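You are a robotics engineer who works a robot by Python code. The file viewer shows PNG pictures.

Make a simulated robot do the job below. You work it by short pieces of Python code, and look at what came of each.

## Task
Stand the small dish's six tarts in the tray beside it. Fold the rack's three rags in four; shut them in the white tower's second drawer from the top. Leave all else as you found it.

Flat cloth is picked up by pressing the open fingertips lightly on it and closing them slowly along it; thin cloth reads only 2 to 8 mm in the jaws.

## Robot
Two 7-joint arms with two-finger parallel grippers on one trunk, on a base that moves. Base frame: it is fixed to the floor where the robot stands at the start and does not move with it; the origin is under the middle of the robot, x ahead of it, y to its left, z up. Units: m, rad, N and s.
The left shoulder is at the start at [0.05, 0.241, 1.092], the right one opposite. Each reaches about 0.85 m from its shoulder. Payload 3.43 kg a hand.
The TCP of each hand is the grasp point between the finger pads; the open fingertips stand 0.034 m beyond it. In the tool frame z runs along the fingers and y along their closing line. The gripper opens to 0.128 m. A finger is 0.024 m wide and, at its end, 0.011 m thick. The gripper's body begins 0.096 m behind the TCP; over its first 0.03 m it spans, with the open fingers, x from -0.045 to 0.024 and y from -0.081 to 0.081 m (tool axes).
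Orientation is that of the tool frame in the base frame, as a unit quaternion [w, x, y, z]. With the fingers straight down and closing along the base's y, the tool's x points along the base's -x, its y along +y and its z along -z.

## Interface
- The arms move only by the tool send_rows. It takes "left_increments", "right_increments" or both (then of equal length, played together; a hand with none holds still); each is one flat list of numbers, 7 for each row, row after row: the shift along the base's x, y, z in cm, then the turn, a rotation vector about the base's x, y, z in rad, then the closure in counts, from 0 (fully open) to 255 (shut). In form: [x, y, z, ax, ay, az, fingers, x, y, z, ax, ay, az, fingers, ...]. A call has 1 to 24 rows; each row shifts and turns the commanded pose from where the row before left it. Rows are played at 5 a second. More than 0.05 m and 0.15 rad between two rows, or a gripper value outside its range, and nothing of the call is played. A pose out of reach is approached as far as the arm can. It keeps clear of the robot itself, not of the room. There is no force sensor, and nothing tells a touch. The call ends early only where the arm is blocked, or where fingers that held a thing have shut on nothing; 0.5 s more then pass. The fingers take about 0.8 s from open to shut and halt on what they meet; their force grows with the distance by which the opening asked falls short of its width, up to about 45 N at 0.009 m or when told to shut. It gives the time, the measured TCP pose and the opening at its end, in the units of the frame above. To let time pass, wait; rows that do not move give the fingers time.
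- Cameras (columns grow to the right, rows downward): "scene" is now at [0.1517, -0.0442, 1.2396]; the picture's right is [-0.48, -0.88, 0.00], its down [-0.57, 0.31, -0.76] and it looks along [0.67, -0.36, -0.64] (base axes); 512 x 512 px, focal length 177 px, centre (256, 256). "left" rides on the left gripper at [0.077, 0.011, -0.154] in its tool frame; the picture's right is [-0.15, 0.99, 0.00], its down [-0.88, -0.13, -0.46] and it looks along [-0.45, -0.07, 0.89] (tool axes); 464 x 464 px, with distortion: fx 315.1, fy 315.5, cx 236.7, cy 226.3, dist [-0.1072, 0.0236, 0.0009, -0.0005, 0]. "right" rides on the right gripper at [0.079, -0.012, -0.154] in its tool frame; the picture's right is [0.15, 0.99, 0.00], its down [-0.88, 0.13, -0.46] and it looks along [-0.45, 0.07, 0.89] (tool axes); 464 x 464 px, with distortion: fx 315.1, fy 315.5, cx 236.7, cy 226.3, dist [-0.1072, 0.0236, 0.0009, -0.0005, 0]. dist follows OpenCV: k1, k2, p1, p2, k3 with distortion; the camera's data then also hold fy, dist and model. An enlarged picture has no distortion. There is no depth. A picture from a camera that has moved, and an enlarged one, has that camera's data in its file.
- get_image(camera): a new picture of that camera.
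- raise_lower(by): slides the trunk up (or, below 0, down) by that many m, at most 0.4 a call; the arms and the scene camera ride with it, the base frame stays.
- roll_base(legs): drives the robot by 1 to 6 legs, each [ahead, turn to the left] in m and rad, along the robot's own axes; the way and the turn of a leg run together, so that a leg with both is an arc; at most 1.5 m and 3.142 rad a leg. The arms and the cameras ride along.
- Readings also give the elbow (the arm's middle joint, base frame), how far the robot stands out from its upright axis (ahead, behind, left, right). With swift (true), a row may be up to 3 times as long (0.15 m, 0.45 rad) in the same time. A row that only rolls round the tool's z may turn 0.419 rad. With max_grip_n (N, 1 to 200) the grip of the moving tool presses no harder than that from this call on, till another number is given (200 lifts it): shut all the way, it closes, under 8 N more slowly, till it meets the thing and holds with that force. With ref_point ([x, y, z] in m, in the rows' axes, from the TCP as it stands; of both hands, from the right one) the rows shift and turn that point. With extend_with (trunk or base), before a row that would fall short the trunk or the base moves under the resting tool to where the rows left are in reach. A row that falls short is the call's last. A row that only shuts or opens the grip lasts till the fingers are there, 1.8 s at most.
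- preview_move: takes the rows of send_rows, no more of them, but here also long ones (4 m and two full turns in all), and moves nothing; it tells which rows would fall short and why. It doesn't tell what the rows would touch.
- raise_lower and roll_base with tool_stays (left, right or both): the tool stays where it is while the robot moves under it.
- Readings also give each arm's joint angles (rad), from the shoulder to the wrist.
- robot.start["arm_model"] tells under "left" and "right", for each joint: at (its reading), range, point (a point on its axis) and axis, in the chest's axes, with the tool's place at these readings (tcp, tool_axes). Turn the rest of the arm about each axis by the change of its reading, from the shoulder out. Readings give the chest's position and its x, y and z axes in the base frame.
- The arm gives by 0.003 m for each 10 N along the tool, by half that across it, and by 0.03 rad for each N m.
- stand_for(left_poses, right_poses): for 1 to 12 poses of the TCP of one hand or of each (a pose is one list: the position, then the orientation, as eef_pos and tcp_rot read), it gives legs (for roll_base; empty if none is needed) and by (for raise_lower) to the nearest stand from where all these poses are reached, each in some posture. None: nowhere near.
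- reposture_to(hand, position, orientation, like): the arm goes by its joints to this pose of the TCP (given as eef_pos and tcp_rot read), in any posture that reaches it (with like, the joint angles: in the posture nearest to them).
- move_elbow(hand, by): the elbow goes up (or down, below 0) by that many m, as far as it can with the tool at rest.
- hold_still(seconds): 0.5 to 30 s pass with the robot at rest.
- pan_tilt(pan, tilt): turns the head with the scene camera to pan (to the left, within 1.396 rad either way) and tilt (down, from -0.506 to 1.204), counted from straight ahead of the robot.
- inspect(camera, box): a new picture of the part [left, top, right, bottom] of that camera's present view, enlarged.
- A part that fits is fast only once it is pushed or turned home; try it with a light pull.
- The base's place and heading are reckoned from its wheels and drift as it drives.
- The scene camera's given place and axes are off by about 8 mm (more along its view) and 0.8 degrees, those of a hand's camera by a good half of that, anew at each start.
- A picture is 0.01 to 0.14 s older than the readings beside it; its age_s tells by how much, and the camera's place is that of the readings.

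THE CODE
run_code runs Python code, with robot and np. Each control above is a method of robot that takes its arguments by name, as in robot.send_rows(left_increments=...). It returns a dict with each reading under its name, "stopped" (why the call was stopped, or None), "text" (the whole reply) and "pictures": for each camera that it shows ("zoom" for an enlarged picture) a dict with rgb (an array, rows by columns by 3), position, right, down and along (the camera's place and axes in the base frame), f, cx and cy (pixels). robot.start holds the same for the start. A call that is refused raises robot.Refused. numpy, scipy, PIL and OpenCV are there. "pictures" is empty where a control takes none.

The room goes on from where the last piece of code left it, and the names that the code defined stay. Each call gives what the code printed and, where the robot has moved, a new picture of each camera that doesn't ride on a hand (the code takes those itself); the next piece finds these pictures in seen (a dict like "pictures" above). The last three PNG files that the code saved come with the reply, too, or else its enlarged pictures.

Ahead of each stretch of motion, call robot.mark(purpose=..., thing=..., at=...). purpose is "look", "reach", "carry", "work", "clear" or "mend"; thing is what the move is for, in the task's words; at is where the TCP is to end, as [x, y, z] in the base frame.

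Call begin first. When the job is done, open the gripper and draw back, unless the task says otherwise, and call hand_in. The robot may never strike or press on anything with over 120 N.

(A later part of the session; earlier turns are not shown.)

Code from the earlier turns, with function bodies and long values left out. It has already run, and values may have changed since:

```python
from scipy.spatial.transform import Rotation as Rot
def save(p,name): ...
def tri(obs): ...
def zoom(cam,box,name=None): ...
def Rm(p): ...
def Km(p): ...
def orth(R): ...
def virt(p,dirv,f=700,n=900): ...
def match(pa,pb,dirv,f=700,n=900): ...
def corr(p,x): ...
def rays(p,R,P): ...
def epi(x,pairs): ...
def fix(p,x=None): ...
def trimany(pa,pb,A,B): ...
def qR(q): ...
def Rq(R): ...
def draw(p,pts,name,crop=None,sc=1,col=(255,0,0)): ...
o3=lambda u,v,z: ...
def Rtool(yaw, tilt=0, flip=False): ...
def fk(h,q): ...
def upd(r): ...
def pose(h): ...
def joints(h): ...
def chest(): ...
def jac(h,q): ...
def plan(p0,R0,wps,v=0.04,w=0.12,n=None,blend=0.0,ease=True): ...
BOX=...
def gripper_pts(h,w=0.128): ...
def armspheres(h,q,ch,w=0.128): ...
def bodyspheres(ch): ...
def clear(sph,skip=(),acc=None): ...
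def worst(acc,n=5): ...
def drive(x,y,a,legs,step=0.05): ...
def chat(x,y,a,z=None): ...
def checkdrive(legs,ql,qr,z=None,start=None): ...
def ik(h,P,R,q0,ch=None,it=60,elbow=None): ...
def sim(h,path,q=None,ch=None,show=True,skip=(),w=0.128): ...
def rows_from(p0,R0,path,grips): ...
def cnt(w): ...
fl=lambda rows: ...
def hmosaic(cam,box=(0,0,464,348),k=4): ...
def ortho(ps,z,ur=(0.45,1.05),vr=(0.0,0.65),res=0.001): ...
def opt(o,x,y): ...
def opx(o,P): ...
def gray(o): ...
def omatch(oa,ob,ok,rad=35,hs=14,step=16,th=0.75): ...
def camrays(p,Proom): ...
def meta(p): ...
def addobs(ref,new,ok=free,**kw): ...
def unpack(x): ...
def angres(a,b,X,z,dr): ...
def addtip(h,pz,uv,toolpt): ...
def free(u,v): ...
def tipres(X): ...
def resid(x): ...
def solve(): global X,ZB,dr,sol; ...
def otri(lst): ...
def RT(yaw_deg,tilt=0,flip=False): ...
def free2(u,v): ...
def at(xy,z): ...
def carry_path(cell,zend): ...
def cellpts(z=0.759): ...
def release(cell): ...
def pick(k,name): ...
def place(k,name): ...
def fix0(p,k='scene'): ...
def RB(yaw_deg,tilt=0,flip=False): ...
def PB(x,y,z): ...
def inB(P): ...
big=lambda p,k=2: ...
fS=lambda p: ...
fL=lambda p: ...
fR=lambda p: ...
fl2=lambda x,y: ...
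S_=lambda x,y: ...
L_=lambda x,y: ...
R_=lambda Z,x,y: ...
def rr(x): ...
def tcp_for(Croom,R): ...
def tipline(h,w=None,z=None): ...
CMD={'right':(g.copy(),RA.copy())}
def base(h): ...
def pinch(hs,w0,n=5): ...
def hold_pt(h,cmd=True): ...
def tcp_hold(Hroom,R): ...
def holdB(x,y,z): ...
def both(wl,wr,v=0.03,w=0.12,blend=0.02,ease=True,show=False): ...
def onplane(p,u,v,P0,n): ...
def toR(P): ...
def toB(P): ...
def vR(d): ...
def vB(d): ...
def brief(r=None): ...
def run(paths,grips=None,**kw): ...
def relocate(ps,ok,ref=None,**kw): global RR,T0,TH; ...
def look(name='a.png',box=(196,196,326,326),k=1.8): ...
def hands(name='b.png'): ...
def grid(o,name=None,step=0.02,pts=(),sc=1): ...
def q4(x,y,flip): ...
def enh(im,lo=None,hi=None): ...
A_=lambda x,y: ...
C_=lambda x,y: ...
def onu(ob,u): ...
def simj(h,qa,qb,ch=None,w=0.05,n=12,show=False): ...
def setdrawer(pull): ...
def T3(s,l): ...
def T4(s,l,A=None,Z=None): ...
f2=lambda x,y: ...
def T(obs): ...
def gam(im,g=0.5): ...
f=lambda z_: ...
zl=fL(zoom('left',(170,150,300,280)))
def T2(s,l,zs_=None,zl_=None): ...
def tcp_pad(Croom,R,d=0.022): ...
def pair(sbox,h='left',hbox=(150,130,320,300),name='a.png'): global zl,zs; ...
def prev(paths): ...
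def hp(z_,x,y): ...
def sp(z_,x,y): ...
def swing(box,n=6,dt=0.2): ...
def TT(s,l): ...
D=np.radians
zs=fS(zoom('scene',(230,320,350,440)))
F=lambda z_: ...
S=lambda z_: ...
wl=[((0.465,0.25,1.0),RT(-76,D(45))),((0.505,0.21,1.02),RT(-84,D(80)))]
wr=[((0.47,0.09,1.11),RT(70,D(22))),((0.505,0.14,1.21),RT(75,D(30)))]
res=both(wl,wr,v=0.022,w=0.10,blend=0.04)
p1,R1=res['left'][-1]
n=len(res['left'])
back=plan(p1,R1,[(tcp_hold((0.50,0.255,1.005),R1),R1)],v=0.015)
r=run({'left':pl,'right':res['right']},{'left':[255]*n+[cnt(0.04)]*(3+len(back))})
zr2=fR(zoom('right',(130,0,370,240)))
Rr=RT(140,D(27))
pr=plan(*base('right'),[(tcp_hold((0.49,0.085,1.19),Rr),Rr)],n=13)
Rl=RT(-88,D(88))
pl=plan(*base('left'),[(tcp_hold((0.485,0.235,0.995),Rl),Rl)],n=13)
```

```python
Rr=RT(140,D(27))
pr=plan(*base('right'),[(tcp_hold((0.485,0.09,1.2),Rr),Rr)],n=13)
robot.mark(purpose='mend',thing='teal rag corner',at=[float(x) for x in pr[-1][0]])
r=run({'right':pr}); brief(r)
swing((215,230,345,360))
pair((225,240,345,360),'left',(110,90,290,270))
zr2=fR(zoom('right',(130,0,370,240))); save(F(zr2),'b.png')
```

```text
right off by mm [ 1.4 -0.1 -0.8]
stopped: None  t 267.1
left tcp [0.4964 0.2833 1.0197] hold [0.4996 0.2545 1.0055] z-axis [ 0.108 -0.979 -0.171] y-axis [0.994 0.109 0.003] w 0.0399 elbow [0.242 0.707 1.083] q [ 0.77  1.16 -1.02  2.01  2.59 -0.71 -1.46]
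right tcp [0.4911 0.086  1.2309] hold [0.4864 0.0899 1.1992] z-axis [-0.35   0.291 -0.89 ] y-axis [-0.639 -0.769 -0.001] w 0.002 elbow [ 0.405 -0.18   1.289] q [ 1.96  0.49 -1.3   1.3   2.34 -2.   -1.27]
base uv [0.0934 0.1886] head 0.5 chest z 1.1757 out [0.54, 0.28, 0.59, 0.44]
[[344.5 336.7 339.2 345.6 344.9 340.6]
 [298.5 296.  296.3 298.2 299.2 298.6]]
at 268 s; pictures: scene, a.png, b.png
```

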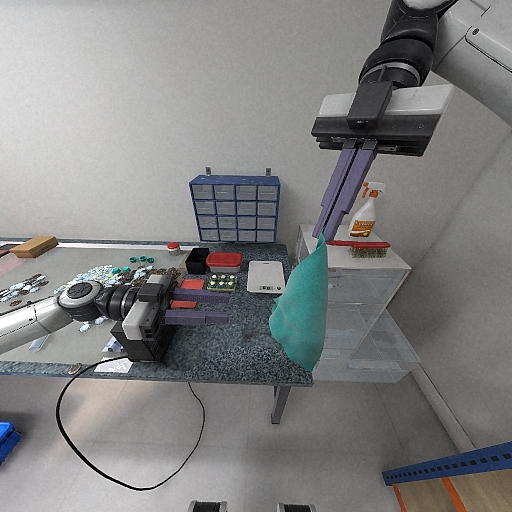

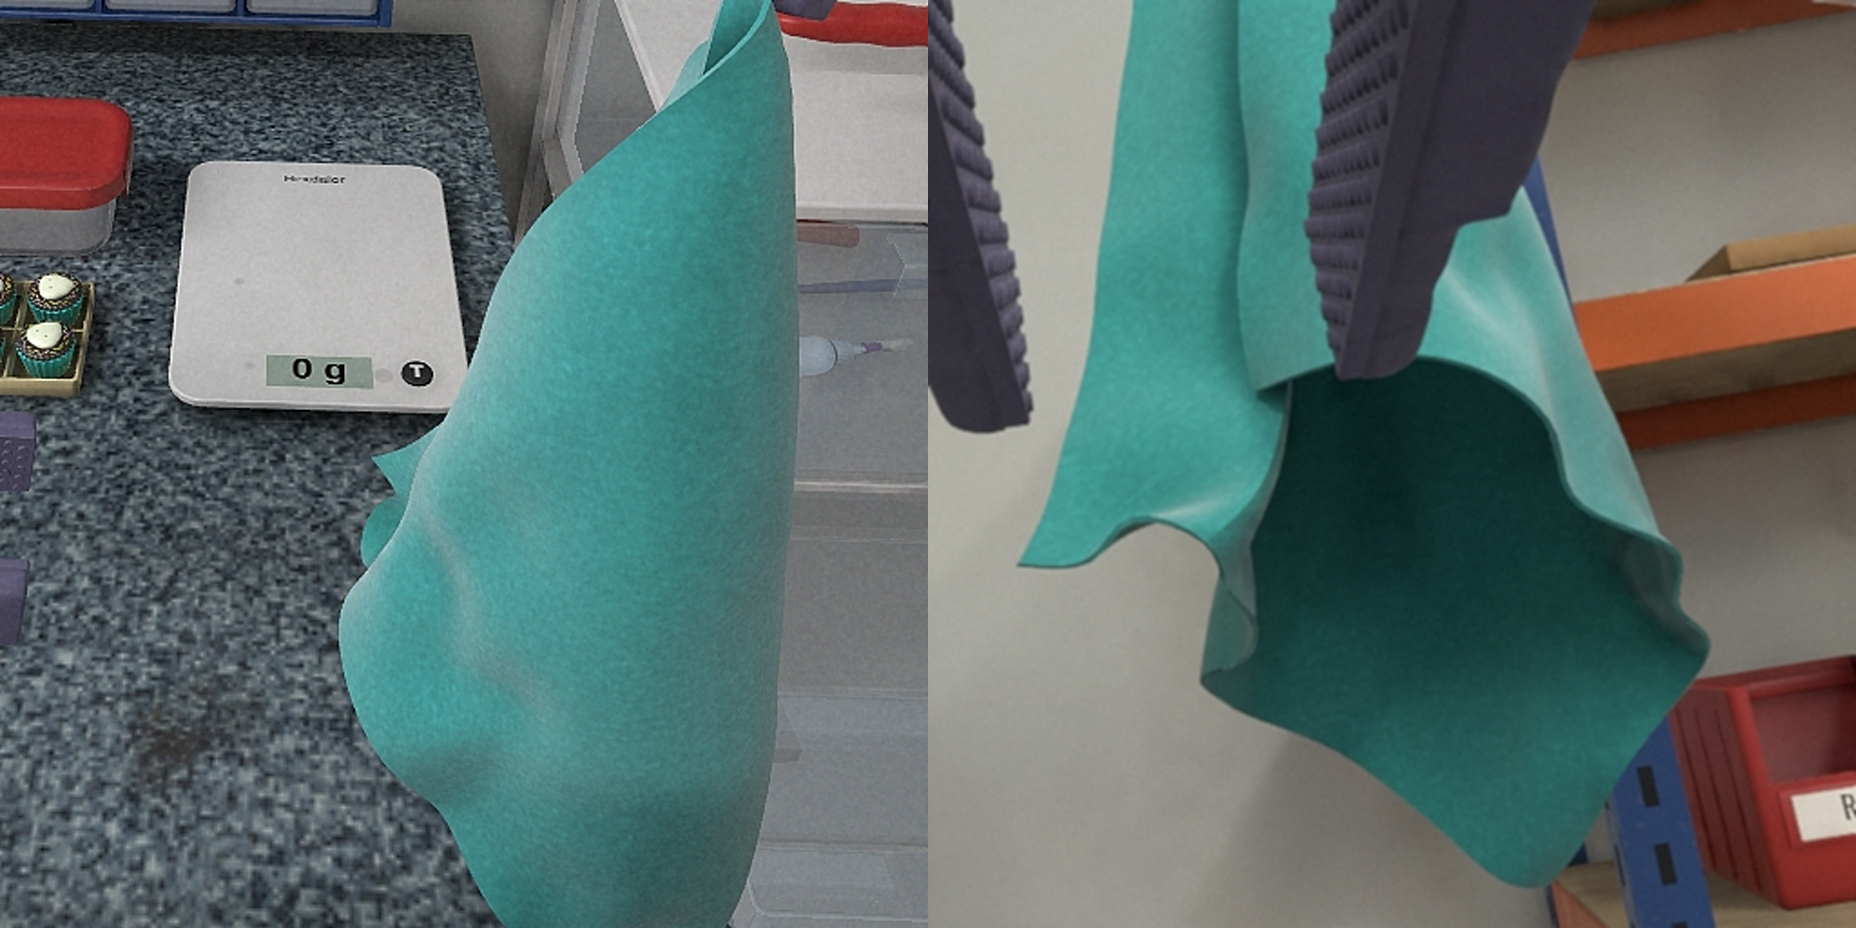

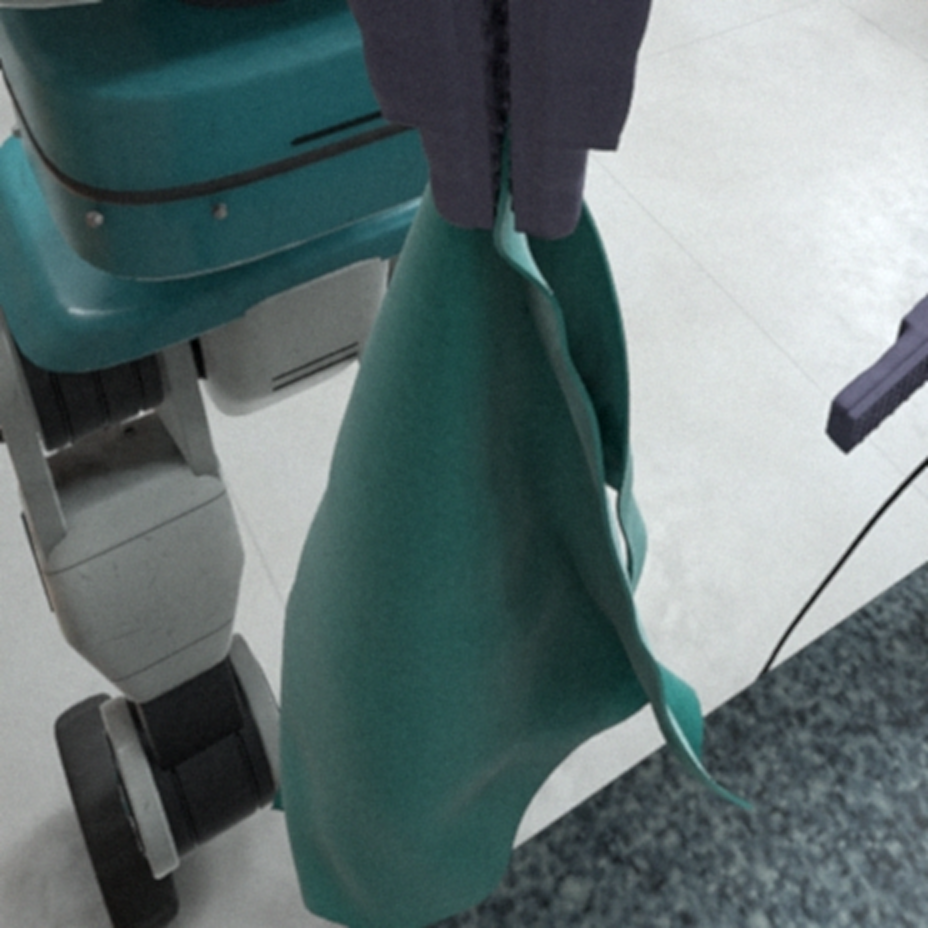

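```python
print(np.round(robot.start['arm_model']['right']['range'],2).T)
print('BR',T([sp(zs,373,457),hp(zl,1018-928,565),hp(zr2,752,808)]))
print('bump',T([sp(zs,362,530),hp(zl,1160-928,520),hp(zr2,700,700)]))
print('TL',T([hp(zl,1257-928,390),hp(zr2,635,600)]))
print('edge up',T([sp(zs,440,420),hp(zl,1075-928,440)]),T([hp(zl,1075-928,440),hp(zr2,665,730)]),T([hp(zl,1100-928,270),hp(zr2,630,620)]))
def Rroll(R,a): return R@Rot.from_rotvec([0,0,a]).as_matrix()
q=joints('right')
for H,yaw,tilt,roll in [((0.43,0.02,1.0),65,50,-150),((0.45,0.01,0.875),65,55,-150),((0.53,0.01,0.845),70,55,-150),((0.68,0.01,0.82),75,55,-150),((0.53,0.01,0.77),70,55,-150)]:
    R=Rroll(RT(yaw,D(tilt)),D(roll)); P=toB(np.array(H))-R@np.array([0,0,0.03])
    q0=np.array([1.3,1.0,-0.9,2.1,1.9,-1.2,-2.6])
    out=ik('right',P,R,q0); qq=out[0] if isinstance(out,tuple) else out
    acc={}; clear(armspheres('right',qq,chest(),0.01),acc=acc)
    print(H,np.round(qq,2),out[1:] if isinstance(out,tuple) else '',worst(acc,3),vR(R[:,0]).round(2),vR(R[:,1]).round(2))
```

```text
[[-1.15 -0.4  -2.57  0.03 -2.86 -2.01 -3.  ]
 [ 2.97  2.57  2.57  2.51  2.86  2.01  3.  ]]
BR (array([0.545, 0.148, 0.994]), array([0.0004, 0.0004, 0.0005]))
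bump (array([0.516, 0.153, 0.997]), array([0.0011, 0.0012, 0.0013]))
TL (array([0.492, 0.143, 1.022]), array([0.0003, 0.0003]))
edge up (array([0.534, 0.13 , 1.021]), array([0.0017, 0.0017])) (array([0.529, 0.129, 1.021]), array([0.0043, 0.0043])) (array([0.517, 0.121, 1.06 ]), array([0.0068, 0.0068]))
(0.43, 0.02, 1.0) [ 2.65  1.79 -2.55  2.49  1.82 -0.98 -2.98] (np.float64(0.01670951322247241), array([[ 0.1393, -0.0391,  1.1757],
       [ 0.1189, -0.1002,  1.1757],
       [ 0.0809, -0.1832,  1.1576],
       [ 0.0104, -0.3855,  1.1173],
       [ 0.1031, -0.3597,  1.1363],
       [ 0.2801, -0.2676,  1.1787],
       [ 0.3089, -0.2378,  1.1425]])) [('shelf', 'r.fore', 0.008), ('shelf', 'r.upper', 0.008), ('post', 'r.fore', 0.115)] [0.69 0.29 0.66] [ 0.65 -0.66 -0.38]
(0.45, 0.01, 0.875) [-0.74  2.19 -0.19  2.28  1.18  0.44 -2.61] (np.float64(2.6543802787949185e-11), array([[ 0.1393, -0.0391,  1.1757],
       [ 0.1189, -0.1002,  1.1757],
       [ 0.1295, -0.1838,  1.2154],
       [ 0.1651, -0.3846,  1.2921],
       [ 0.207 , -0.3682,  1.205 ],
       [ 0.2772, -0.2959,  1.0276],
       [ 0.3085, -0.2634,  0.996 ]])) [('post', 'r.fore', 0.063), ('post', 'r.upper', 0.063), ('shelf', 'r.fore', 0.113)] [0.66 0.24 0.71] [ 0.66 -0.63 -0.41]
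(0.53, 0.01, 0.845) [ 1.86  1.35 -2.35  2.13  1.53 -0.2  -2.98] (np.float64(0.14517914559932438), array([[ 0.1393, -0.0391,  1.1757],
       [ 0.1189, -0.1002,  1.1757],
       [ 0.1085, -0.1925,  1.1814],
       [ 0.1018, -0.4103,  1.1853],
       [ 0.1856, -0.388 ,  1.1397],
       [ 0.3481, -0.3019,  1.0513],
       [ 0.386 , -0.2797,  1.0181]])) [('shelf', 'r.fore', 0.024), ('shelf', 'r.upper', 0.024), ('post', 'r.fore', 0.053)] [0.64 0.3  0.71] [ 0.72 -0.57 -0.41]
(0.68, 0.01, 0.82) [ 0.22  1.29 -0.56  1.73  1.63 -0.66 -2.98] (np.float64(0.4374646496350977), array([[ 0.1393, -0.0391,  1.1757],
       [ 0.1189, -0.1002,  1.1757],
       [ 0.096 , -0.1869,  1.1508],
       [ 0.0615, -0.3922,  1.0862],
       [ 0.1521, -0.4119,  1.0545],
       [ 0.3489, -0.4138,  1.0007],
       [ 0.3828, -0.4013,  0.9591]])) [('shelf', 'r.fore', 0.021), ('shelf', 'r.upper', 0.021), ('post', 'r.fore', 0.053)] [0.61 0.35 0.71] [ 0.76 -0.5  -0.41]
(0.53, 0.01, 0.77) [ 1.57  1.04 -2.49  1.74  0.4   0.42 -1.95] (np.float64(2.715720356168955e-12), array([[ 0.1393, -0.0391,  1.1757],
       [ 0.1189, -0.1002,  1.1757],
       [ 0.1383, -0.1912,  1.1759],
       [ 0.1957, -0.4009,  1.1605],
       [ 0.2547, -0.3925,  1.0826],
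       [ 0.3671, -0.3344,  0.9225],
       [ 0.3954, -0.2994,  0.891 ]])) [('bench', 'r.finger', 0.02), ('post', 'r.fore', 0.053), ('post', 'r.upper', 0.053)] [0.64 0.3  0.71] [ 0.72 -0.57 -0.41]
at 268 s; pictures: none, as the robot has not moved
```

```python
def align(R,zd):
    z=R[:,2]; ax=np.cross(z,zd); s=np.linalg.norm(ax)
    return (Rot.from_rotvec(ax/s*np.arctan2(s,z@zd)).as_matrix()@R) if s>1e-9 else R
for H in [(0.49,0.08,1.17),(0.46,0.08,1.17)]:
  for zy,zt in [(225,27),(210,20),(200,14),(180,10)]:
    R=align(RT(225,D(27)),RT(zy,D(zt))[:,2])
    pr=plan(*base('right'),[(tcp_hold(H,R),R)],n=15)
    print(H,zy,zt,(R.T@[0,0,-1]).round(2),end=' '); sim('right',pr,show=False,w=0.01); prev({'right':pr})
```

```text
(0.49, 0.08, 1.17) 225 27 [0.45 0.   0.89] right err 0.0243 q [ 2.4   0.13 -2.08  1.26  2.51 -1.99 -2.98] elb [ 0.362 -0.073  1.397] [('post', 'r.fore', 0.192), ('post', 'r.upper', 0.192), ('shelfup', 'r.fore', 0.235), ('shelfup', 'r.upper', 0.235), ('shelf', 'r.fore', 0.236)]
right hand would fall short: row 14 (row 14: joint 6, 7 at its end (1 is at the shoulder); short by 0.001 m and 0.087 rad; another posture of the arm reaches the last pose; with extend_with the robot looks for a place from which the rows are in reach)
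(0.49, 0.08, 1.17) 210 20 [0.33 0.08 0.94] right err 0.0 q [ 2.34  0.24 -1.96  1.26  2.46 -1.98 -2.95] elb [ 0.37  -0.107  1.382] [('post', 'r.fore', 0.191), ('post', 'r.upper', 0.191), ('shelf', 'r.fore', 0.234), ('shelf', 'r.upper', 0.234), ('shelfup', 'r.fore', 0.234)]
every row is in reach
(0.49, 0.08, 1.17) 200 14 [0.22 0.1  0.97] right err 0.0 q [ 2.22  0.37 -1.69  1.37  2.31 -1.99 -2.81] elb [ 0.383 -0.145  1.352] [('post', 'r.fore', 0.19), ('post', 'r.upper', 0.19), ('shelf', 'r.fore', 0.233), ('shelf', 'r.upper', 0.233), ('shelfup', 'r.fore', 0.233)]
every row is in reach
(0.49, 0.08, 1.17) 180 10 [0.13 0.12 0.98] right err 0.0 q [ 2.11  0.45 -1.5   1.46  2.22 -1.98 -2.72] elb [ 0.391 -0.17   1.325] [('post', 'r.fore', 0.19), ('post', 'r.upper', 0.19), ('shelfup', 'r.fore', 0.231), ('shelfup', 'r.upper', 0.231), ('shelf', 'r.fore', 0.233)]
every row is in reach
(0.46, 0.08, 1.17) 225 27 [0.45 0.   0.89] right err 0.003 q [ 2.46  0.13 -2.11  1.32  2.58 -1.99 -2.98] elb [ 0.349 -0.074  1.409] [('post', 'r.fore', 0.191), ('post', 'r.upper', 0.191), ('shelfup', 'r.fore', 0.234), ('shelfup', 'r.upper', 0.234), ('shelf', 'r.fore', 0.235)]
every row is in reach
(0.46, 0.08, 1.17) 210 20 [0.33 0.08 0.94] right err 0.0 q [ 2.32  0.31 -1.84  1.4   2.45 -1.99 -2.82] elb [ 0.37  -0.128  1.376] [('post', 'r.fore', 0.19), ('post', 'r.upper', 0.19), ('shelfup', 'r.fore', 0.232), ('shelfup', 'r.upper', 0.232), ('shelf', 'r.fore', 0.233)]
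every row is in reach
(0.46, 0.08, 1.17) 200 14 [0.22 0.1  0.97] right err 0.0 q [ 2.2   0.42 -1.61  1.5   2.33 -1.99 -2.69] elb [ 0.381 -0.16   1.347] [('post', 'r.fore', 0.19), ('post', 'r.upper', 0.19), ('shelfup', 'r.fore', 0.229), ('shelfup', 'r.upper', 0.229), ('shelf', 'r.fore', 0.233)]
every row is in reach
(0.46, 0.08, 1.17) 180 10 [0.13 0.12 0.98] right err 0.0 q [ 2.09  0.49 -1.43  1.58  2.25 -1.99 -2.61] elb [ 0.389 -0.181  1.319] [('post', 'r.fore', 0.187), ('post', 'r.upper', 0.187), ('shelfup', 'r.fore', 0.223), ('shelfup', 'r.upper', 0.223), ('shelf', 'r.fore', 0.232)]
every row is in reach
at 268 s; pictures: scene
```

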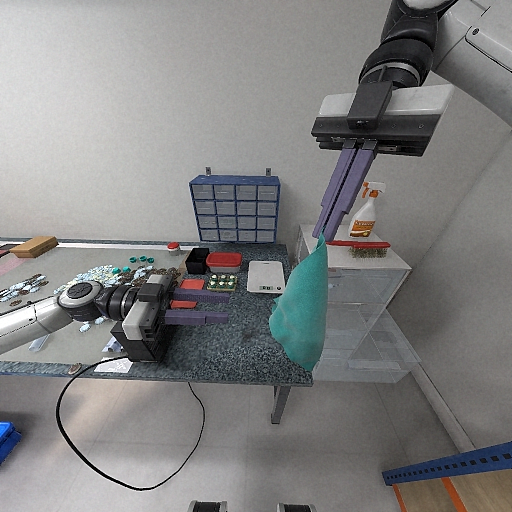

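```python
R=align(RT(225,D(27)),RT(200,D(14))[:,2])
pr=plan(*base('right'),[(tcp_hold((0.47,0.085,1.175),R),R)],n=15)
Rl=RT(-92,D(80))
pl=plan(*base('left'),[(tcp_hold((0.43,0.205,1.0),Rl),Rl)],n=15)
sim('left',pl,show=False,w=0.03)
robot.mark(purpose='mend',thing='teal rag corner',at=[float(x) for x in pl[-1][0]])
r=run({'right':pr,'left':pl},{'left':cnt(0.03)}); brief(r)
swing((255,260,385,390))
pair((255,280,365,390),'left',(130,100,300,270))
zr2=fR(zoom('right',(130,0,370,240))); save(F(zr2),'b.png')
```

```text
left err 0.0 q [ 0.78  1.12 -1.1   2.15  2.49 -0.66 -1.4 ] elb [0.251 0.7   1.074] [('heater', 'l.cam', 0.038), ('heater', 'l.wrist', 0.09), ('heater', 'l.fore', 0.101), ('heater', 'l.body', 0.122), ('heater', 'l.finger', 0.161)]
right off by mm [ 1.2 -0.1 -1.7]
stopped: None  t 272.0
left tcp [0.4308 0.2337 1.0144] hold [0.4298 0.2047 1.0003] z-axis [-0.033 -0.985 -0.17 ] y-axis [ 0.999 -0.033 -0.003] w 0.0309 elbow [0.25  0.699 1.072] q [ 0.77  1.12 -1.09  2.15  2.49 -0.66 -1.4 ]
right tcp [0.472  0.0814 1.2054] hold [0.4712 0.0849 1.1733] z-axis [-0.227 -0.085 -0.97 ] y-axis [ 0.68  -0.727 -0.096] w 0.002 elbow [ 0.387 -0.15   1.345] q [ 2.18  0.39 -1.6   1.44  2.31 -2.01 -2.71]
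base uv [0.0934 0.1886] head 0.5 chest z 1.1755 out [0.49, 0.28, 0.58, 0.4]
[[236.4 235.4 235.2 235.9 237.2 237. ]
 [219.7 218.7 220.2 220.4 221.7 224.6]]
at 274 s; pictures: scene, a.png, b.png
```

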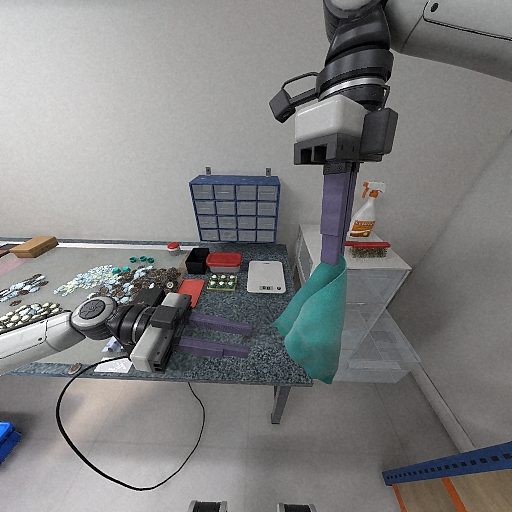

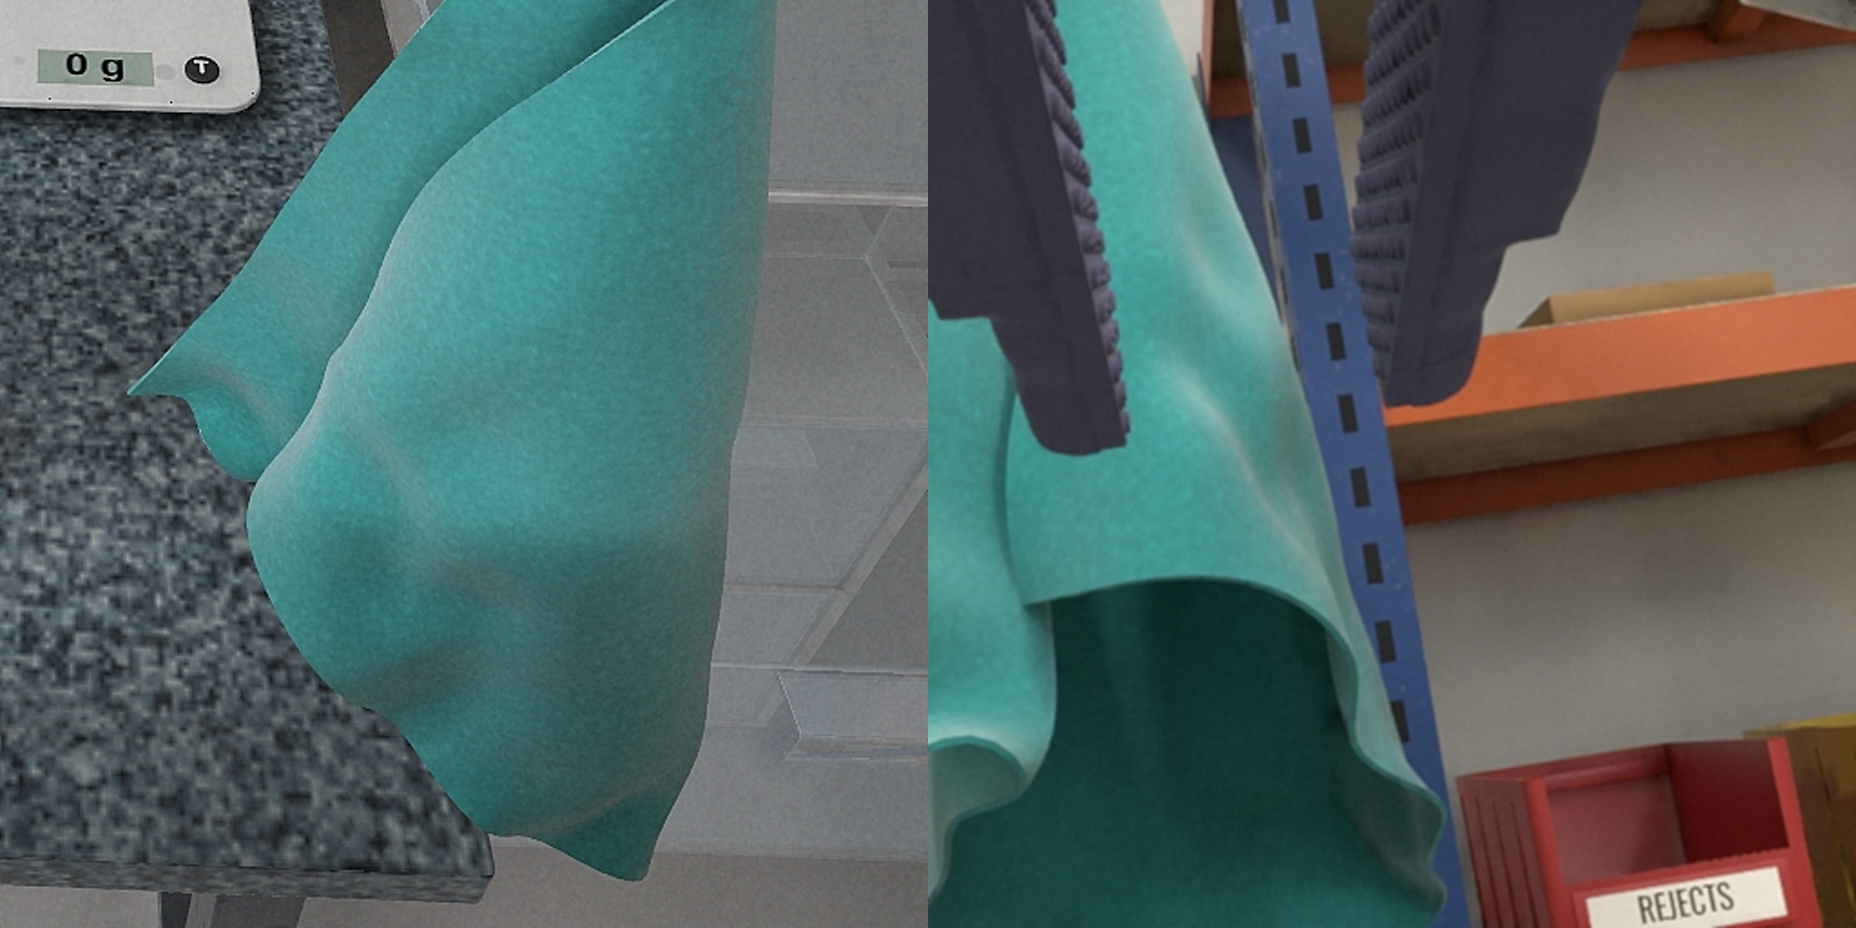

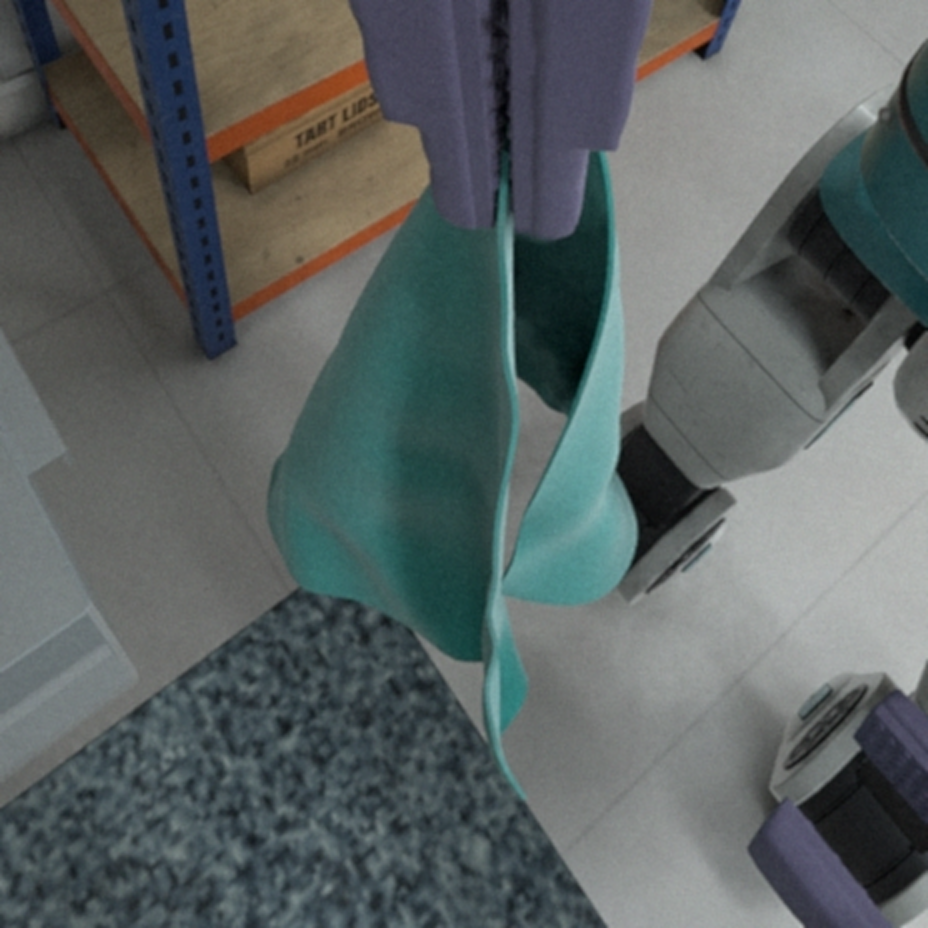

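```python
def curve3d(z1,pts1,z2,poly2,f1=hp,f2=hp,n=200):
    poly2=np.array(poly2,float); s=np.r_[0,np.cumsum(np.linalg.norm(np.diff(poly2,axis=0),axis=1))]
    tt=np.linspace(0,s[-1],n); Q=np.c_[np.interp(tt,s,poly2[:,0]),np.interp(tt,s,poly2[:,1])]
    for p in pts1:
        b=min(((tri([f1(z1,*p),f2(z2,*q)])[:2],q) for q in Q),key=lambda t:sum(t[0][1]))
        print(p,b[1].round(0),toR(b[0][0]).round(3),np.round(b[0][1][0],4))
print('TL',T([hp(zl,1025-928,605),hp(zr2,505,595)]),'BR',T([sp(zs,128,393),hp(zr2,527,800)]))
curve3d(zl,[(1080-928,596),(1150-928,578),(1220-928,577),(1290-928,595)],zr2,[(505,595),(540,602),(575,605),(605,596),(628,570),(638,535)])
print('top edge'); curve3d(zl,[(1012-928,540),(1005-928,470),(1012-928,400)],zr2,[(505,595),(515,555),(535,495),(560,435),(585,380),(605,300)])
print('bump',T([sp(zs,245,480),hp(zl,1030-928,780),hp(zr2,527,685)]))
```

```text
TL (array([0.467, 0.113, 0.988]), array([0.0006, 0.0006])) BR (array([0.489, 0.157, 0.964]), array([0.0004, 0.0004]))
(152, 596) [546. 603.] [0.458 0.122 0.987] 0.0
(222, 578) [594. 599.] [0.446 0.13  0.988] 0.0001
(292, 577) [621. 578.] [0.435 0.131 0.986] 0.0001
(362, 595) [635. 545.] [0.423 0.126 0.982] 0.0
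top edge
(84, 540) [505. 593.] [0.469 0.114 0.999] 0.0001
(77, 470) [509. 578.] [0.469 0.113 1.012] 0.0001
(84, 400) [516. 552.] [0.466 0.111 1.025] 0.0001
bump (array([0.469, 0.13 , 0.959]), array([0.004 , 0.0004, 0.0041]))
at 274 s; pictures: none, as the robot has not moved
```

```python
def Rzx(zr,xr):
    z=vB(np.array(zr,float)); z/=np.linalg.norm(z); x=vB(np.array(xr,float)); x-=z*(x@z); x/=np.linalg.norm(x)
    return np.c_[x,np.cross(z,x),z]
def dirv(yaw,el): return np.array([np.cos(D(el))*np.cos(D(yaw)),np.cos(D(el))*np.sin(D(yaw)),np.sin(D(el))])
Rl=Rzx(dirv(-105,35),dirv(165,0))
g=tcp_pad((0.450,0.126,1.001),Rl); pre=g-Rl[:,2]*0.045
pl=plan(*base('left'),[(pre,Rl)],v=0.025,w=0.13)
sim('left',pl,w=0.03); prev({'left':pl})
```

```text
0 tcp [0.432 0.232 1.012] elb [0.256 0.696 1.068] wr [0.447 0.465 1.049] [ 0.77  1.09 -1.09  2.12  2.52 -0.7  -1.38] 0.0
1 tcp [0.435 0.228 1.009] elb [0.266 0.688 1.059] wr [0.462 0.461 1.037] [ 0.78  1.04 -1.11  2.05  2.57 -0.77 -1.33] 0.0
2 tcp [0.437 0.224 1.005] elb [0.275 0.679 1.05 ] wr [0.476 0.456 1.023] [ 0.78  0.99 -1.12  1.98  2.62 -0.84 -1.29] 0.0
3 tcp [0.439 0.22  1.001] elb [0.284 0.669 1.041] wr [0.488 0.451 1.008] [ 0.78  0.94 -1.14  1.91  2.67 -0.9  -1.25] 0.0
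4 tcp [0.442 0.216 0.998] elb [0.291 0.659 1.032] wr [0.499 0.445 0.992] [ 0.78  0.89 -1.16  1.83  2.72 -0.96 -1.2 ] 0.0
5 tcp [0.444 0.212 0.994] elb [0.298 0.648 1.023] wr [0.508 0.439 0.975] [ 0.77  0.84 -1.17  1.76  2.77 -1.02 -1.15] 0.0
6 tcp [0.446 0.208 0.99 ] elb [0.304 0.638 1.014] wr [0.516 0.432 0.957] [ 0.77  0.79 -1.19  1.69  2.82 -1.08 -1.1 ] 0.0
7 tcp [0.449 0.205 0.987] elb [0.306 0.625 1.   ] wr [0.522 0.424 0.939] [ 0.73  0.74 -1.17  1.63  2.84 -1.14 -1.03] 0.0
8 tcp [0.451 0.201 0.983] elb [0.305 0.61  0.984] wr [0.526 0.416 0.921] [ 0.68  0.68 -1.12  1.56  2.84 -1.2  -0.94] 0.0
9 tcp [0.454 0.197 0.979] elb [0.302 0.595 0.969] wr [0.528 0.407 0.902] [ 0.63  0.62 -1.07  1.5   2.84 -1.25 -0.84] 0.0
10 tcp [0.456 0.193 0.975] elb [0.298 0.58  0.954] wr [0.528 0.398 0.884] [ 0.59  0.56 -1.03  1.44  2.84 -1.3  -0.75] 0.0
11 tcp [0.458 0.189 0.972] elb [0.293 0.564 0.941] wr [0.526 0.389 0.867] [ 0.54  0.5  -0.99  1.38  2.84 -1.34 -0.65] 0.0
12 tcp [0.461 0.185 0.968] elb [0.287 0.549 0.929] wr [0.523 0.38  0.85 ] [ 0.5   0.45 -0.95  1.33  2.84 -1.38 -0.56] 0.0
13 tcp [0.463 0.181 0.964] elb [0.28  0.534 0.919] wr [0.517 0.37  0.835] [ 0.46  0.39 -0.91  1.29  2.84 -1.4  -0.46] 0.0
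14 tcp [0.464 0.179 0.963] elb [0.276 0.527 0.914] wr [0.514 0.366 0.827] [ 0.44  0.37 -0.88  1.27  2.84 -1.42 -0.41] 0.0
left err 0.0 q [ 0.44  0.37 -0.88  1.27  2.84 -1.42 -0.41] elb [0.276 0.527 0.914] [('heater', 'l.fore', -0.013), ('heater', 'l.wrist', 0.014), ('bench', 'l.wrist', 0.029), ('bench', 'l.fore', 0.036), ('heaterfoot', 'l.fore', 0.051)]
every row is in reach
at 274 s; pictures: scene
```

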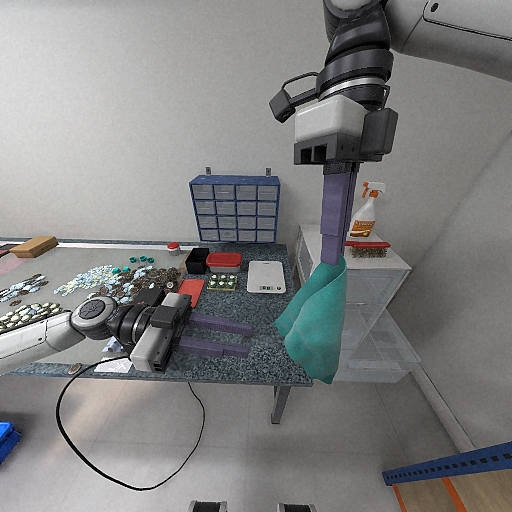

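```python
def shifted(du,dv=0):
    import contextlib
    @contextlib.contextmanager
    def cm():
        old={k:(list(a),list(b)) for k,(a,b) in BOX.items()}
        for k,(a,b) in old.items(): BOX[k]=([a[0]-du,a[1]-dv,a[2]],[b[0]-du,b[1]-dv,b[2]])
        try: yield
        finally: BOX.update(old)
    return cm()
for yaw,el in [(-105,45),(-100,42)]:
    Rl=Rzx(dirv(yaw,el),dirv(yaw-90,0))
    g=tcp_pad((0.450,0.126,1.001),Rl); pre=g-Rl[:,2]*0.04
    pl=plan(*base('left'),[(pre,Rl),(g,Rl)],v=0.025,w=0.13)
    with shifted(-0.12): sim('left',pl,w=0.03,show=False)
    prev({'left':pl})
```

```text
left err 0.0 q [ 0.37  0.2  -0.82  1.24  2.83 -1.43 -0.42] elb [0.263 0.475 0.894] [('bench', 'l.wrist', 0.032), ('bench', 'l.fore', 0.039), ('heater', 'l.wrist', 0.059), ('heater', 'l.fore', 0.066), ('heaterfoot', 'l.wrist', 0.088)]
every row is in reach
left err 0.0 q [ 0.33  0.26 -0.82  1.35  2.83 -1.31 -0.47] elb [0.251 0.495 0.893] [('bench', 'l.wrist', 0.052), ('bench', 'l.fore', 0.059), ('heater', 'l.wrist', 0.066), ('heater', 'l.fore', 0.073), ('bench', 'l.body', 0.096)]
every row is in reach
at 274 s; pictures: scene
```

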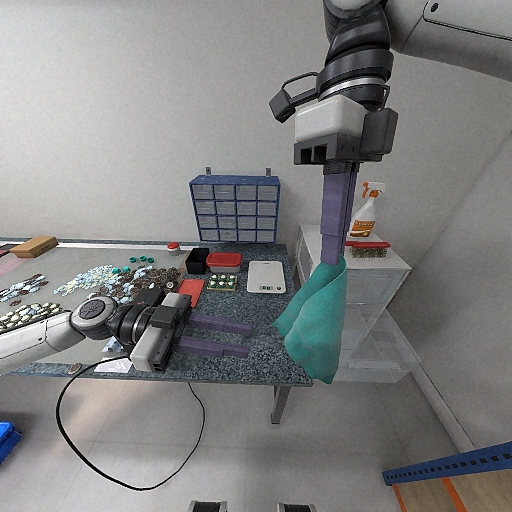

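```python
Rl=Rzx(dirv(-102,43),dirv(168,0))
g=tcp_pad((0.450,0.126,1.001),Rl); pre=g-Rl[:,2]*0.04
pR0=pose('right')[0].copy()
robot.mark(purpose='mend',thing='teal rag corner',at=[float(x) for x in pre+vB([-0.12,0,0])])
r=upd(robot.roll_base(legs=[[-0.12,0]])); CMD.clear()
dB=pose('right')[0]-pR0; print(vR(dB))
pl=plan(*base('left'),[(pre+dB,Rl)],v=0.025,w=0.13)
sim('left',pl,w=0.03,show=False)
r=run({'left':pl},{'left':cnt(0.032)}); brief(r)
swing((255,260,385,390))
pair((255,290,345,380),'left',(130,100,320,290))
zr2=fR(zoom('right',(130,0,370,240))); save(F(zr2),'b.png')
```

```text
[-0.1193 -0.0003  0.0002]
left err 0.0 q [ 0.35  0.26 -0.8   1.2   2.84 -1.48 -0.47] elb [0.138 0.494 0.895] [('bench', 'l.wrist', 0.042), ('bench', 'l.fore', 0.049), ('heater', 'l.wrist', 0.064), ('heater', 'l.fore', 0.071), ('bench', 'l.body', 0.092)]
stopped: None  t 278.6
left tcp [0.3406 0.1699 0.958 ] hold [0.327  0.1496 0.9791] z-axis [-0.156 -0.716  0.68 ] y-axis [-0.142 -0.665 -0.733] w 0.0309 elbow [0.115 0.459 0.881] q [ 0.25  0.13 -0.55  1.19  2.6  -1.55 -0.32]
right tcp [0.3525 0.0812 1.2055] hold [0.3518 0.0847 1.1734] z-axis [-0.227 -0.085 -0.97 ] y-axis [ 0.678 -0.728 -0.095] w 0.002 elbow [ 0.268 -0.15   1.345] q [ 2.18  0.38 -1.6   1.44  2.31 -2.01 -2.71]
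base uv [-0.0276  0.1865] head 0.4 chest z 1.1754 out [0.49, 0.28, 0.34, 0.4]
[[250.7 247.1 245.8 248.3 250.2 247.5]
 [231.7 225.9 228.6 231.7 231.2 229.3]]
at 281 s; pictures: scene, a.png, b.png
```

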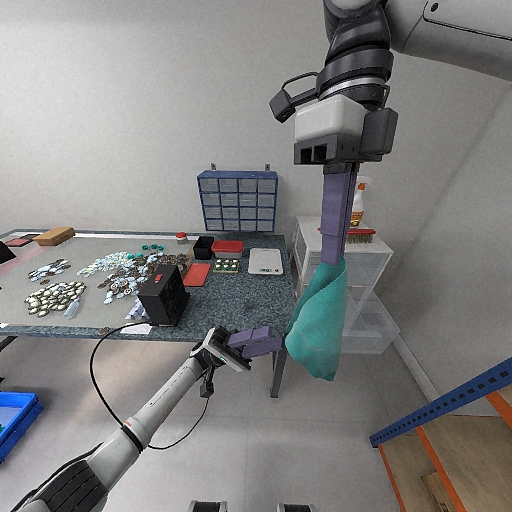

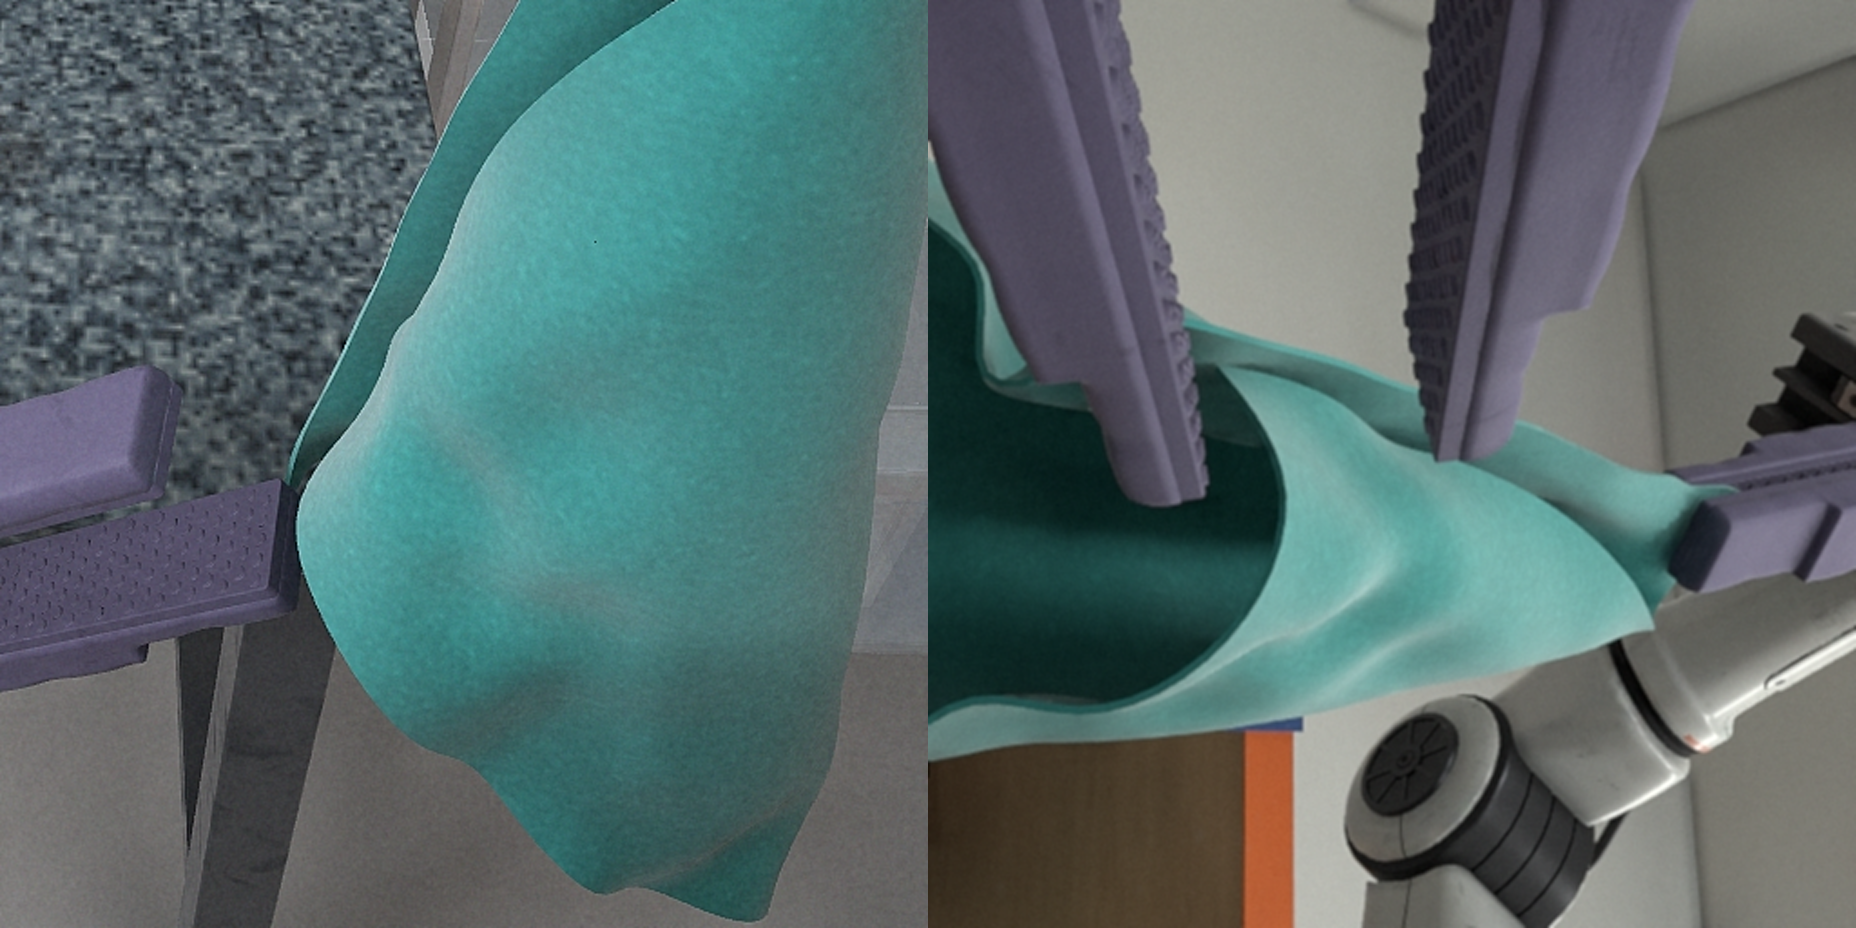

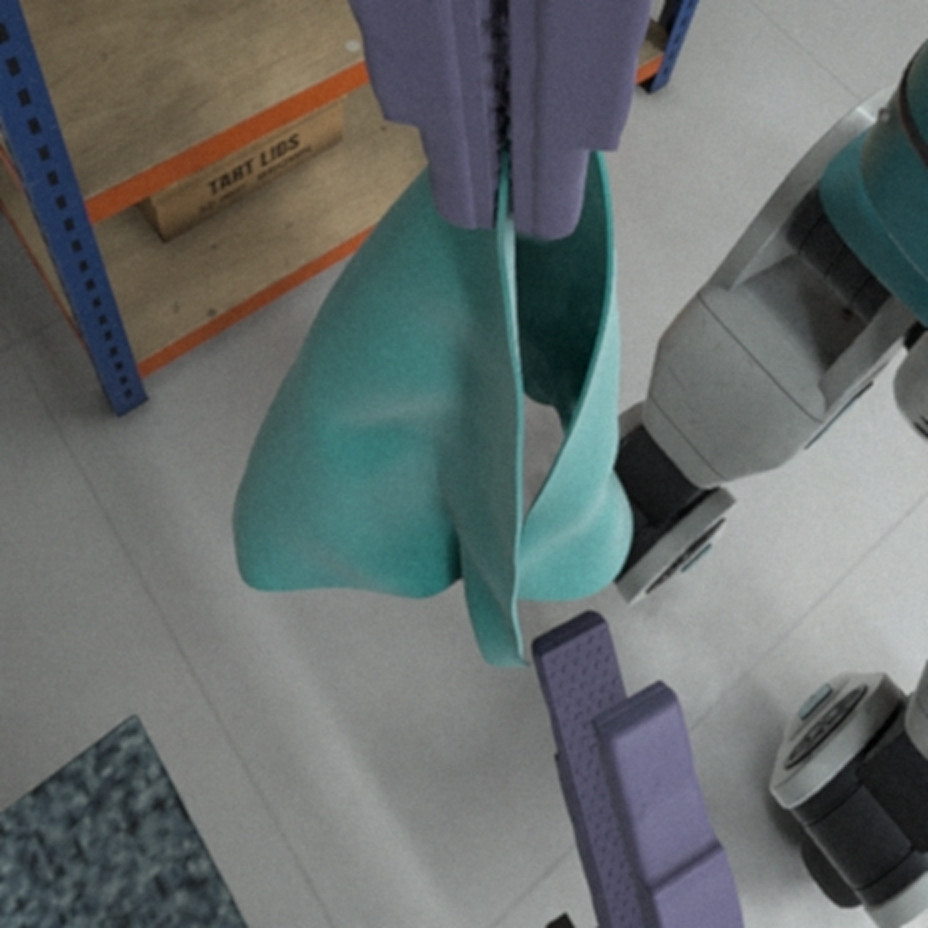

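```python
def inTool(h,Proom):
    p,R=pose(h); return (R.T@(toB(np.array(Proom,float))-p)).round(4)
def curve3d(z1,pts1,z2,poly2,f1=hp,f2=hp,n=200,h=None):
    poly2=np.array(poly2,float); s=np.r_[0,np.cumsum(np.linalg.norm(np.diff(poly2,axis=0),axis=1))]
    tt=np.linspace(0,s[-1],n); Q=np.c_[np.interp(tt,s,poly2[:,0]),np.interp(tt,s,poly2[:,1])]; out=[]
    for p in pts1:
        b=min(((tri([f1(z1,*p),f2(z2,*q)])[:2],q) for q in Q),key=lambda t:sum(t[0][1])); P=toR(b[0][0]); out.append(P)
        print(p,b[1].round(0),P.round(3),np.round(b[0][1][0],4),inTool(h,P) if h else '')
    return np.array(out)
_=curve3d(zl,[(1222-928,370),(1255-928,410),(1280-928,470),(1285-928,530),(1260-928,600)],zr2,[(490,590),(520,597),(545,601),(575,600),(605,590),(625,565),(634,530)],h='left')
_=curve3d(zl,[(1300-928,385),(1380-928,435)],zr2,[(500,600),(525,530),(545,480),(570,420),(600,320)],h='left')
```

```text
(294, 370) [504. 593.] [0.348 0.113 0.992] 0.0 [-0.0193  0.0123  0.0627]
(327, 410) [544. 601.] [0.34  0.122 0.991] 0.0 [-0.0092  0.0078  0.0575]
(352, 470) [585. 597.] [0.329 0.128 0.991] 0.0 [0.0027 0.0053 0.0541]
(357, 530) [613. 581.] [0.319 0.13  0.991] 0.0001 [0.0123 0.0059 0.0542]
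(332, 600) [628. 552.] [0.309 0.126 0.989] 0.0 [0.0217 0.011  0.0568]
(372, 385) [509. 576.] [0.349 0.112 1.01 ] 0.0001 [-0.02   -0.0006  0.0751]
(452, 435) [525. 531.] [0.344 0.109 1.032] 0.0 [-0.016  -0.0145  0.0939]
at 281 s; pictures: none, as the robot has not moved
```

```python
p0,R0=base('left'); g=p0+R0@np.array([-0.002,0.001,0.044])
pl=plan(p0,R0,[(g,R0)],v=0.012)
robot.mark(purpose='mend',thing='teal rag corner',at=[float(x) for x in g])
r=run({'left':pl+[(g,R0)]},{'left':[cnt(0.032)]*len(pl)+[255]},max_grip_n=15); brief(r)
pair((265,290,345,370),'left',(150,130,310,290))
zr2=fR(zoom('right',(130,0,370,240))); save(F(zr2),'b.png')
```

```text
stopped: None  t 284.1
left tcp [0.3352 0.1366 0.9878] hold [0.3217 0.1163 1.0089] z-axis [-0.154 -0.716  0.681] y-axis [-0.144 -0.665 -0.733] w 0.0019 elbow [0.105 0.436 0.876] q [ 0.22  0.05 -0.51  1.31  2.5  -1.46 -0.25]
right tcp [0.3525 0.081  1.2055] hold [0.3518 0.0845 1.1734] z-axis [-0.227 -0.085 -0.97 ] y-axis [ 0.678 -0.728 -0.095] w 0.002 elbow [ 0.268 -0.15   1.344] q [ 2.18  0.38 -1.6   1.43  2.31 -2.01 -2.71]
base uv [-0.0276  0.1865] head 0.4 chest z 1.1751 out [0.49, 0.28, 0.31, 0.4]
at 285 s; pictures: scene, a.png, b.png
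```

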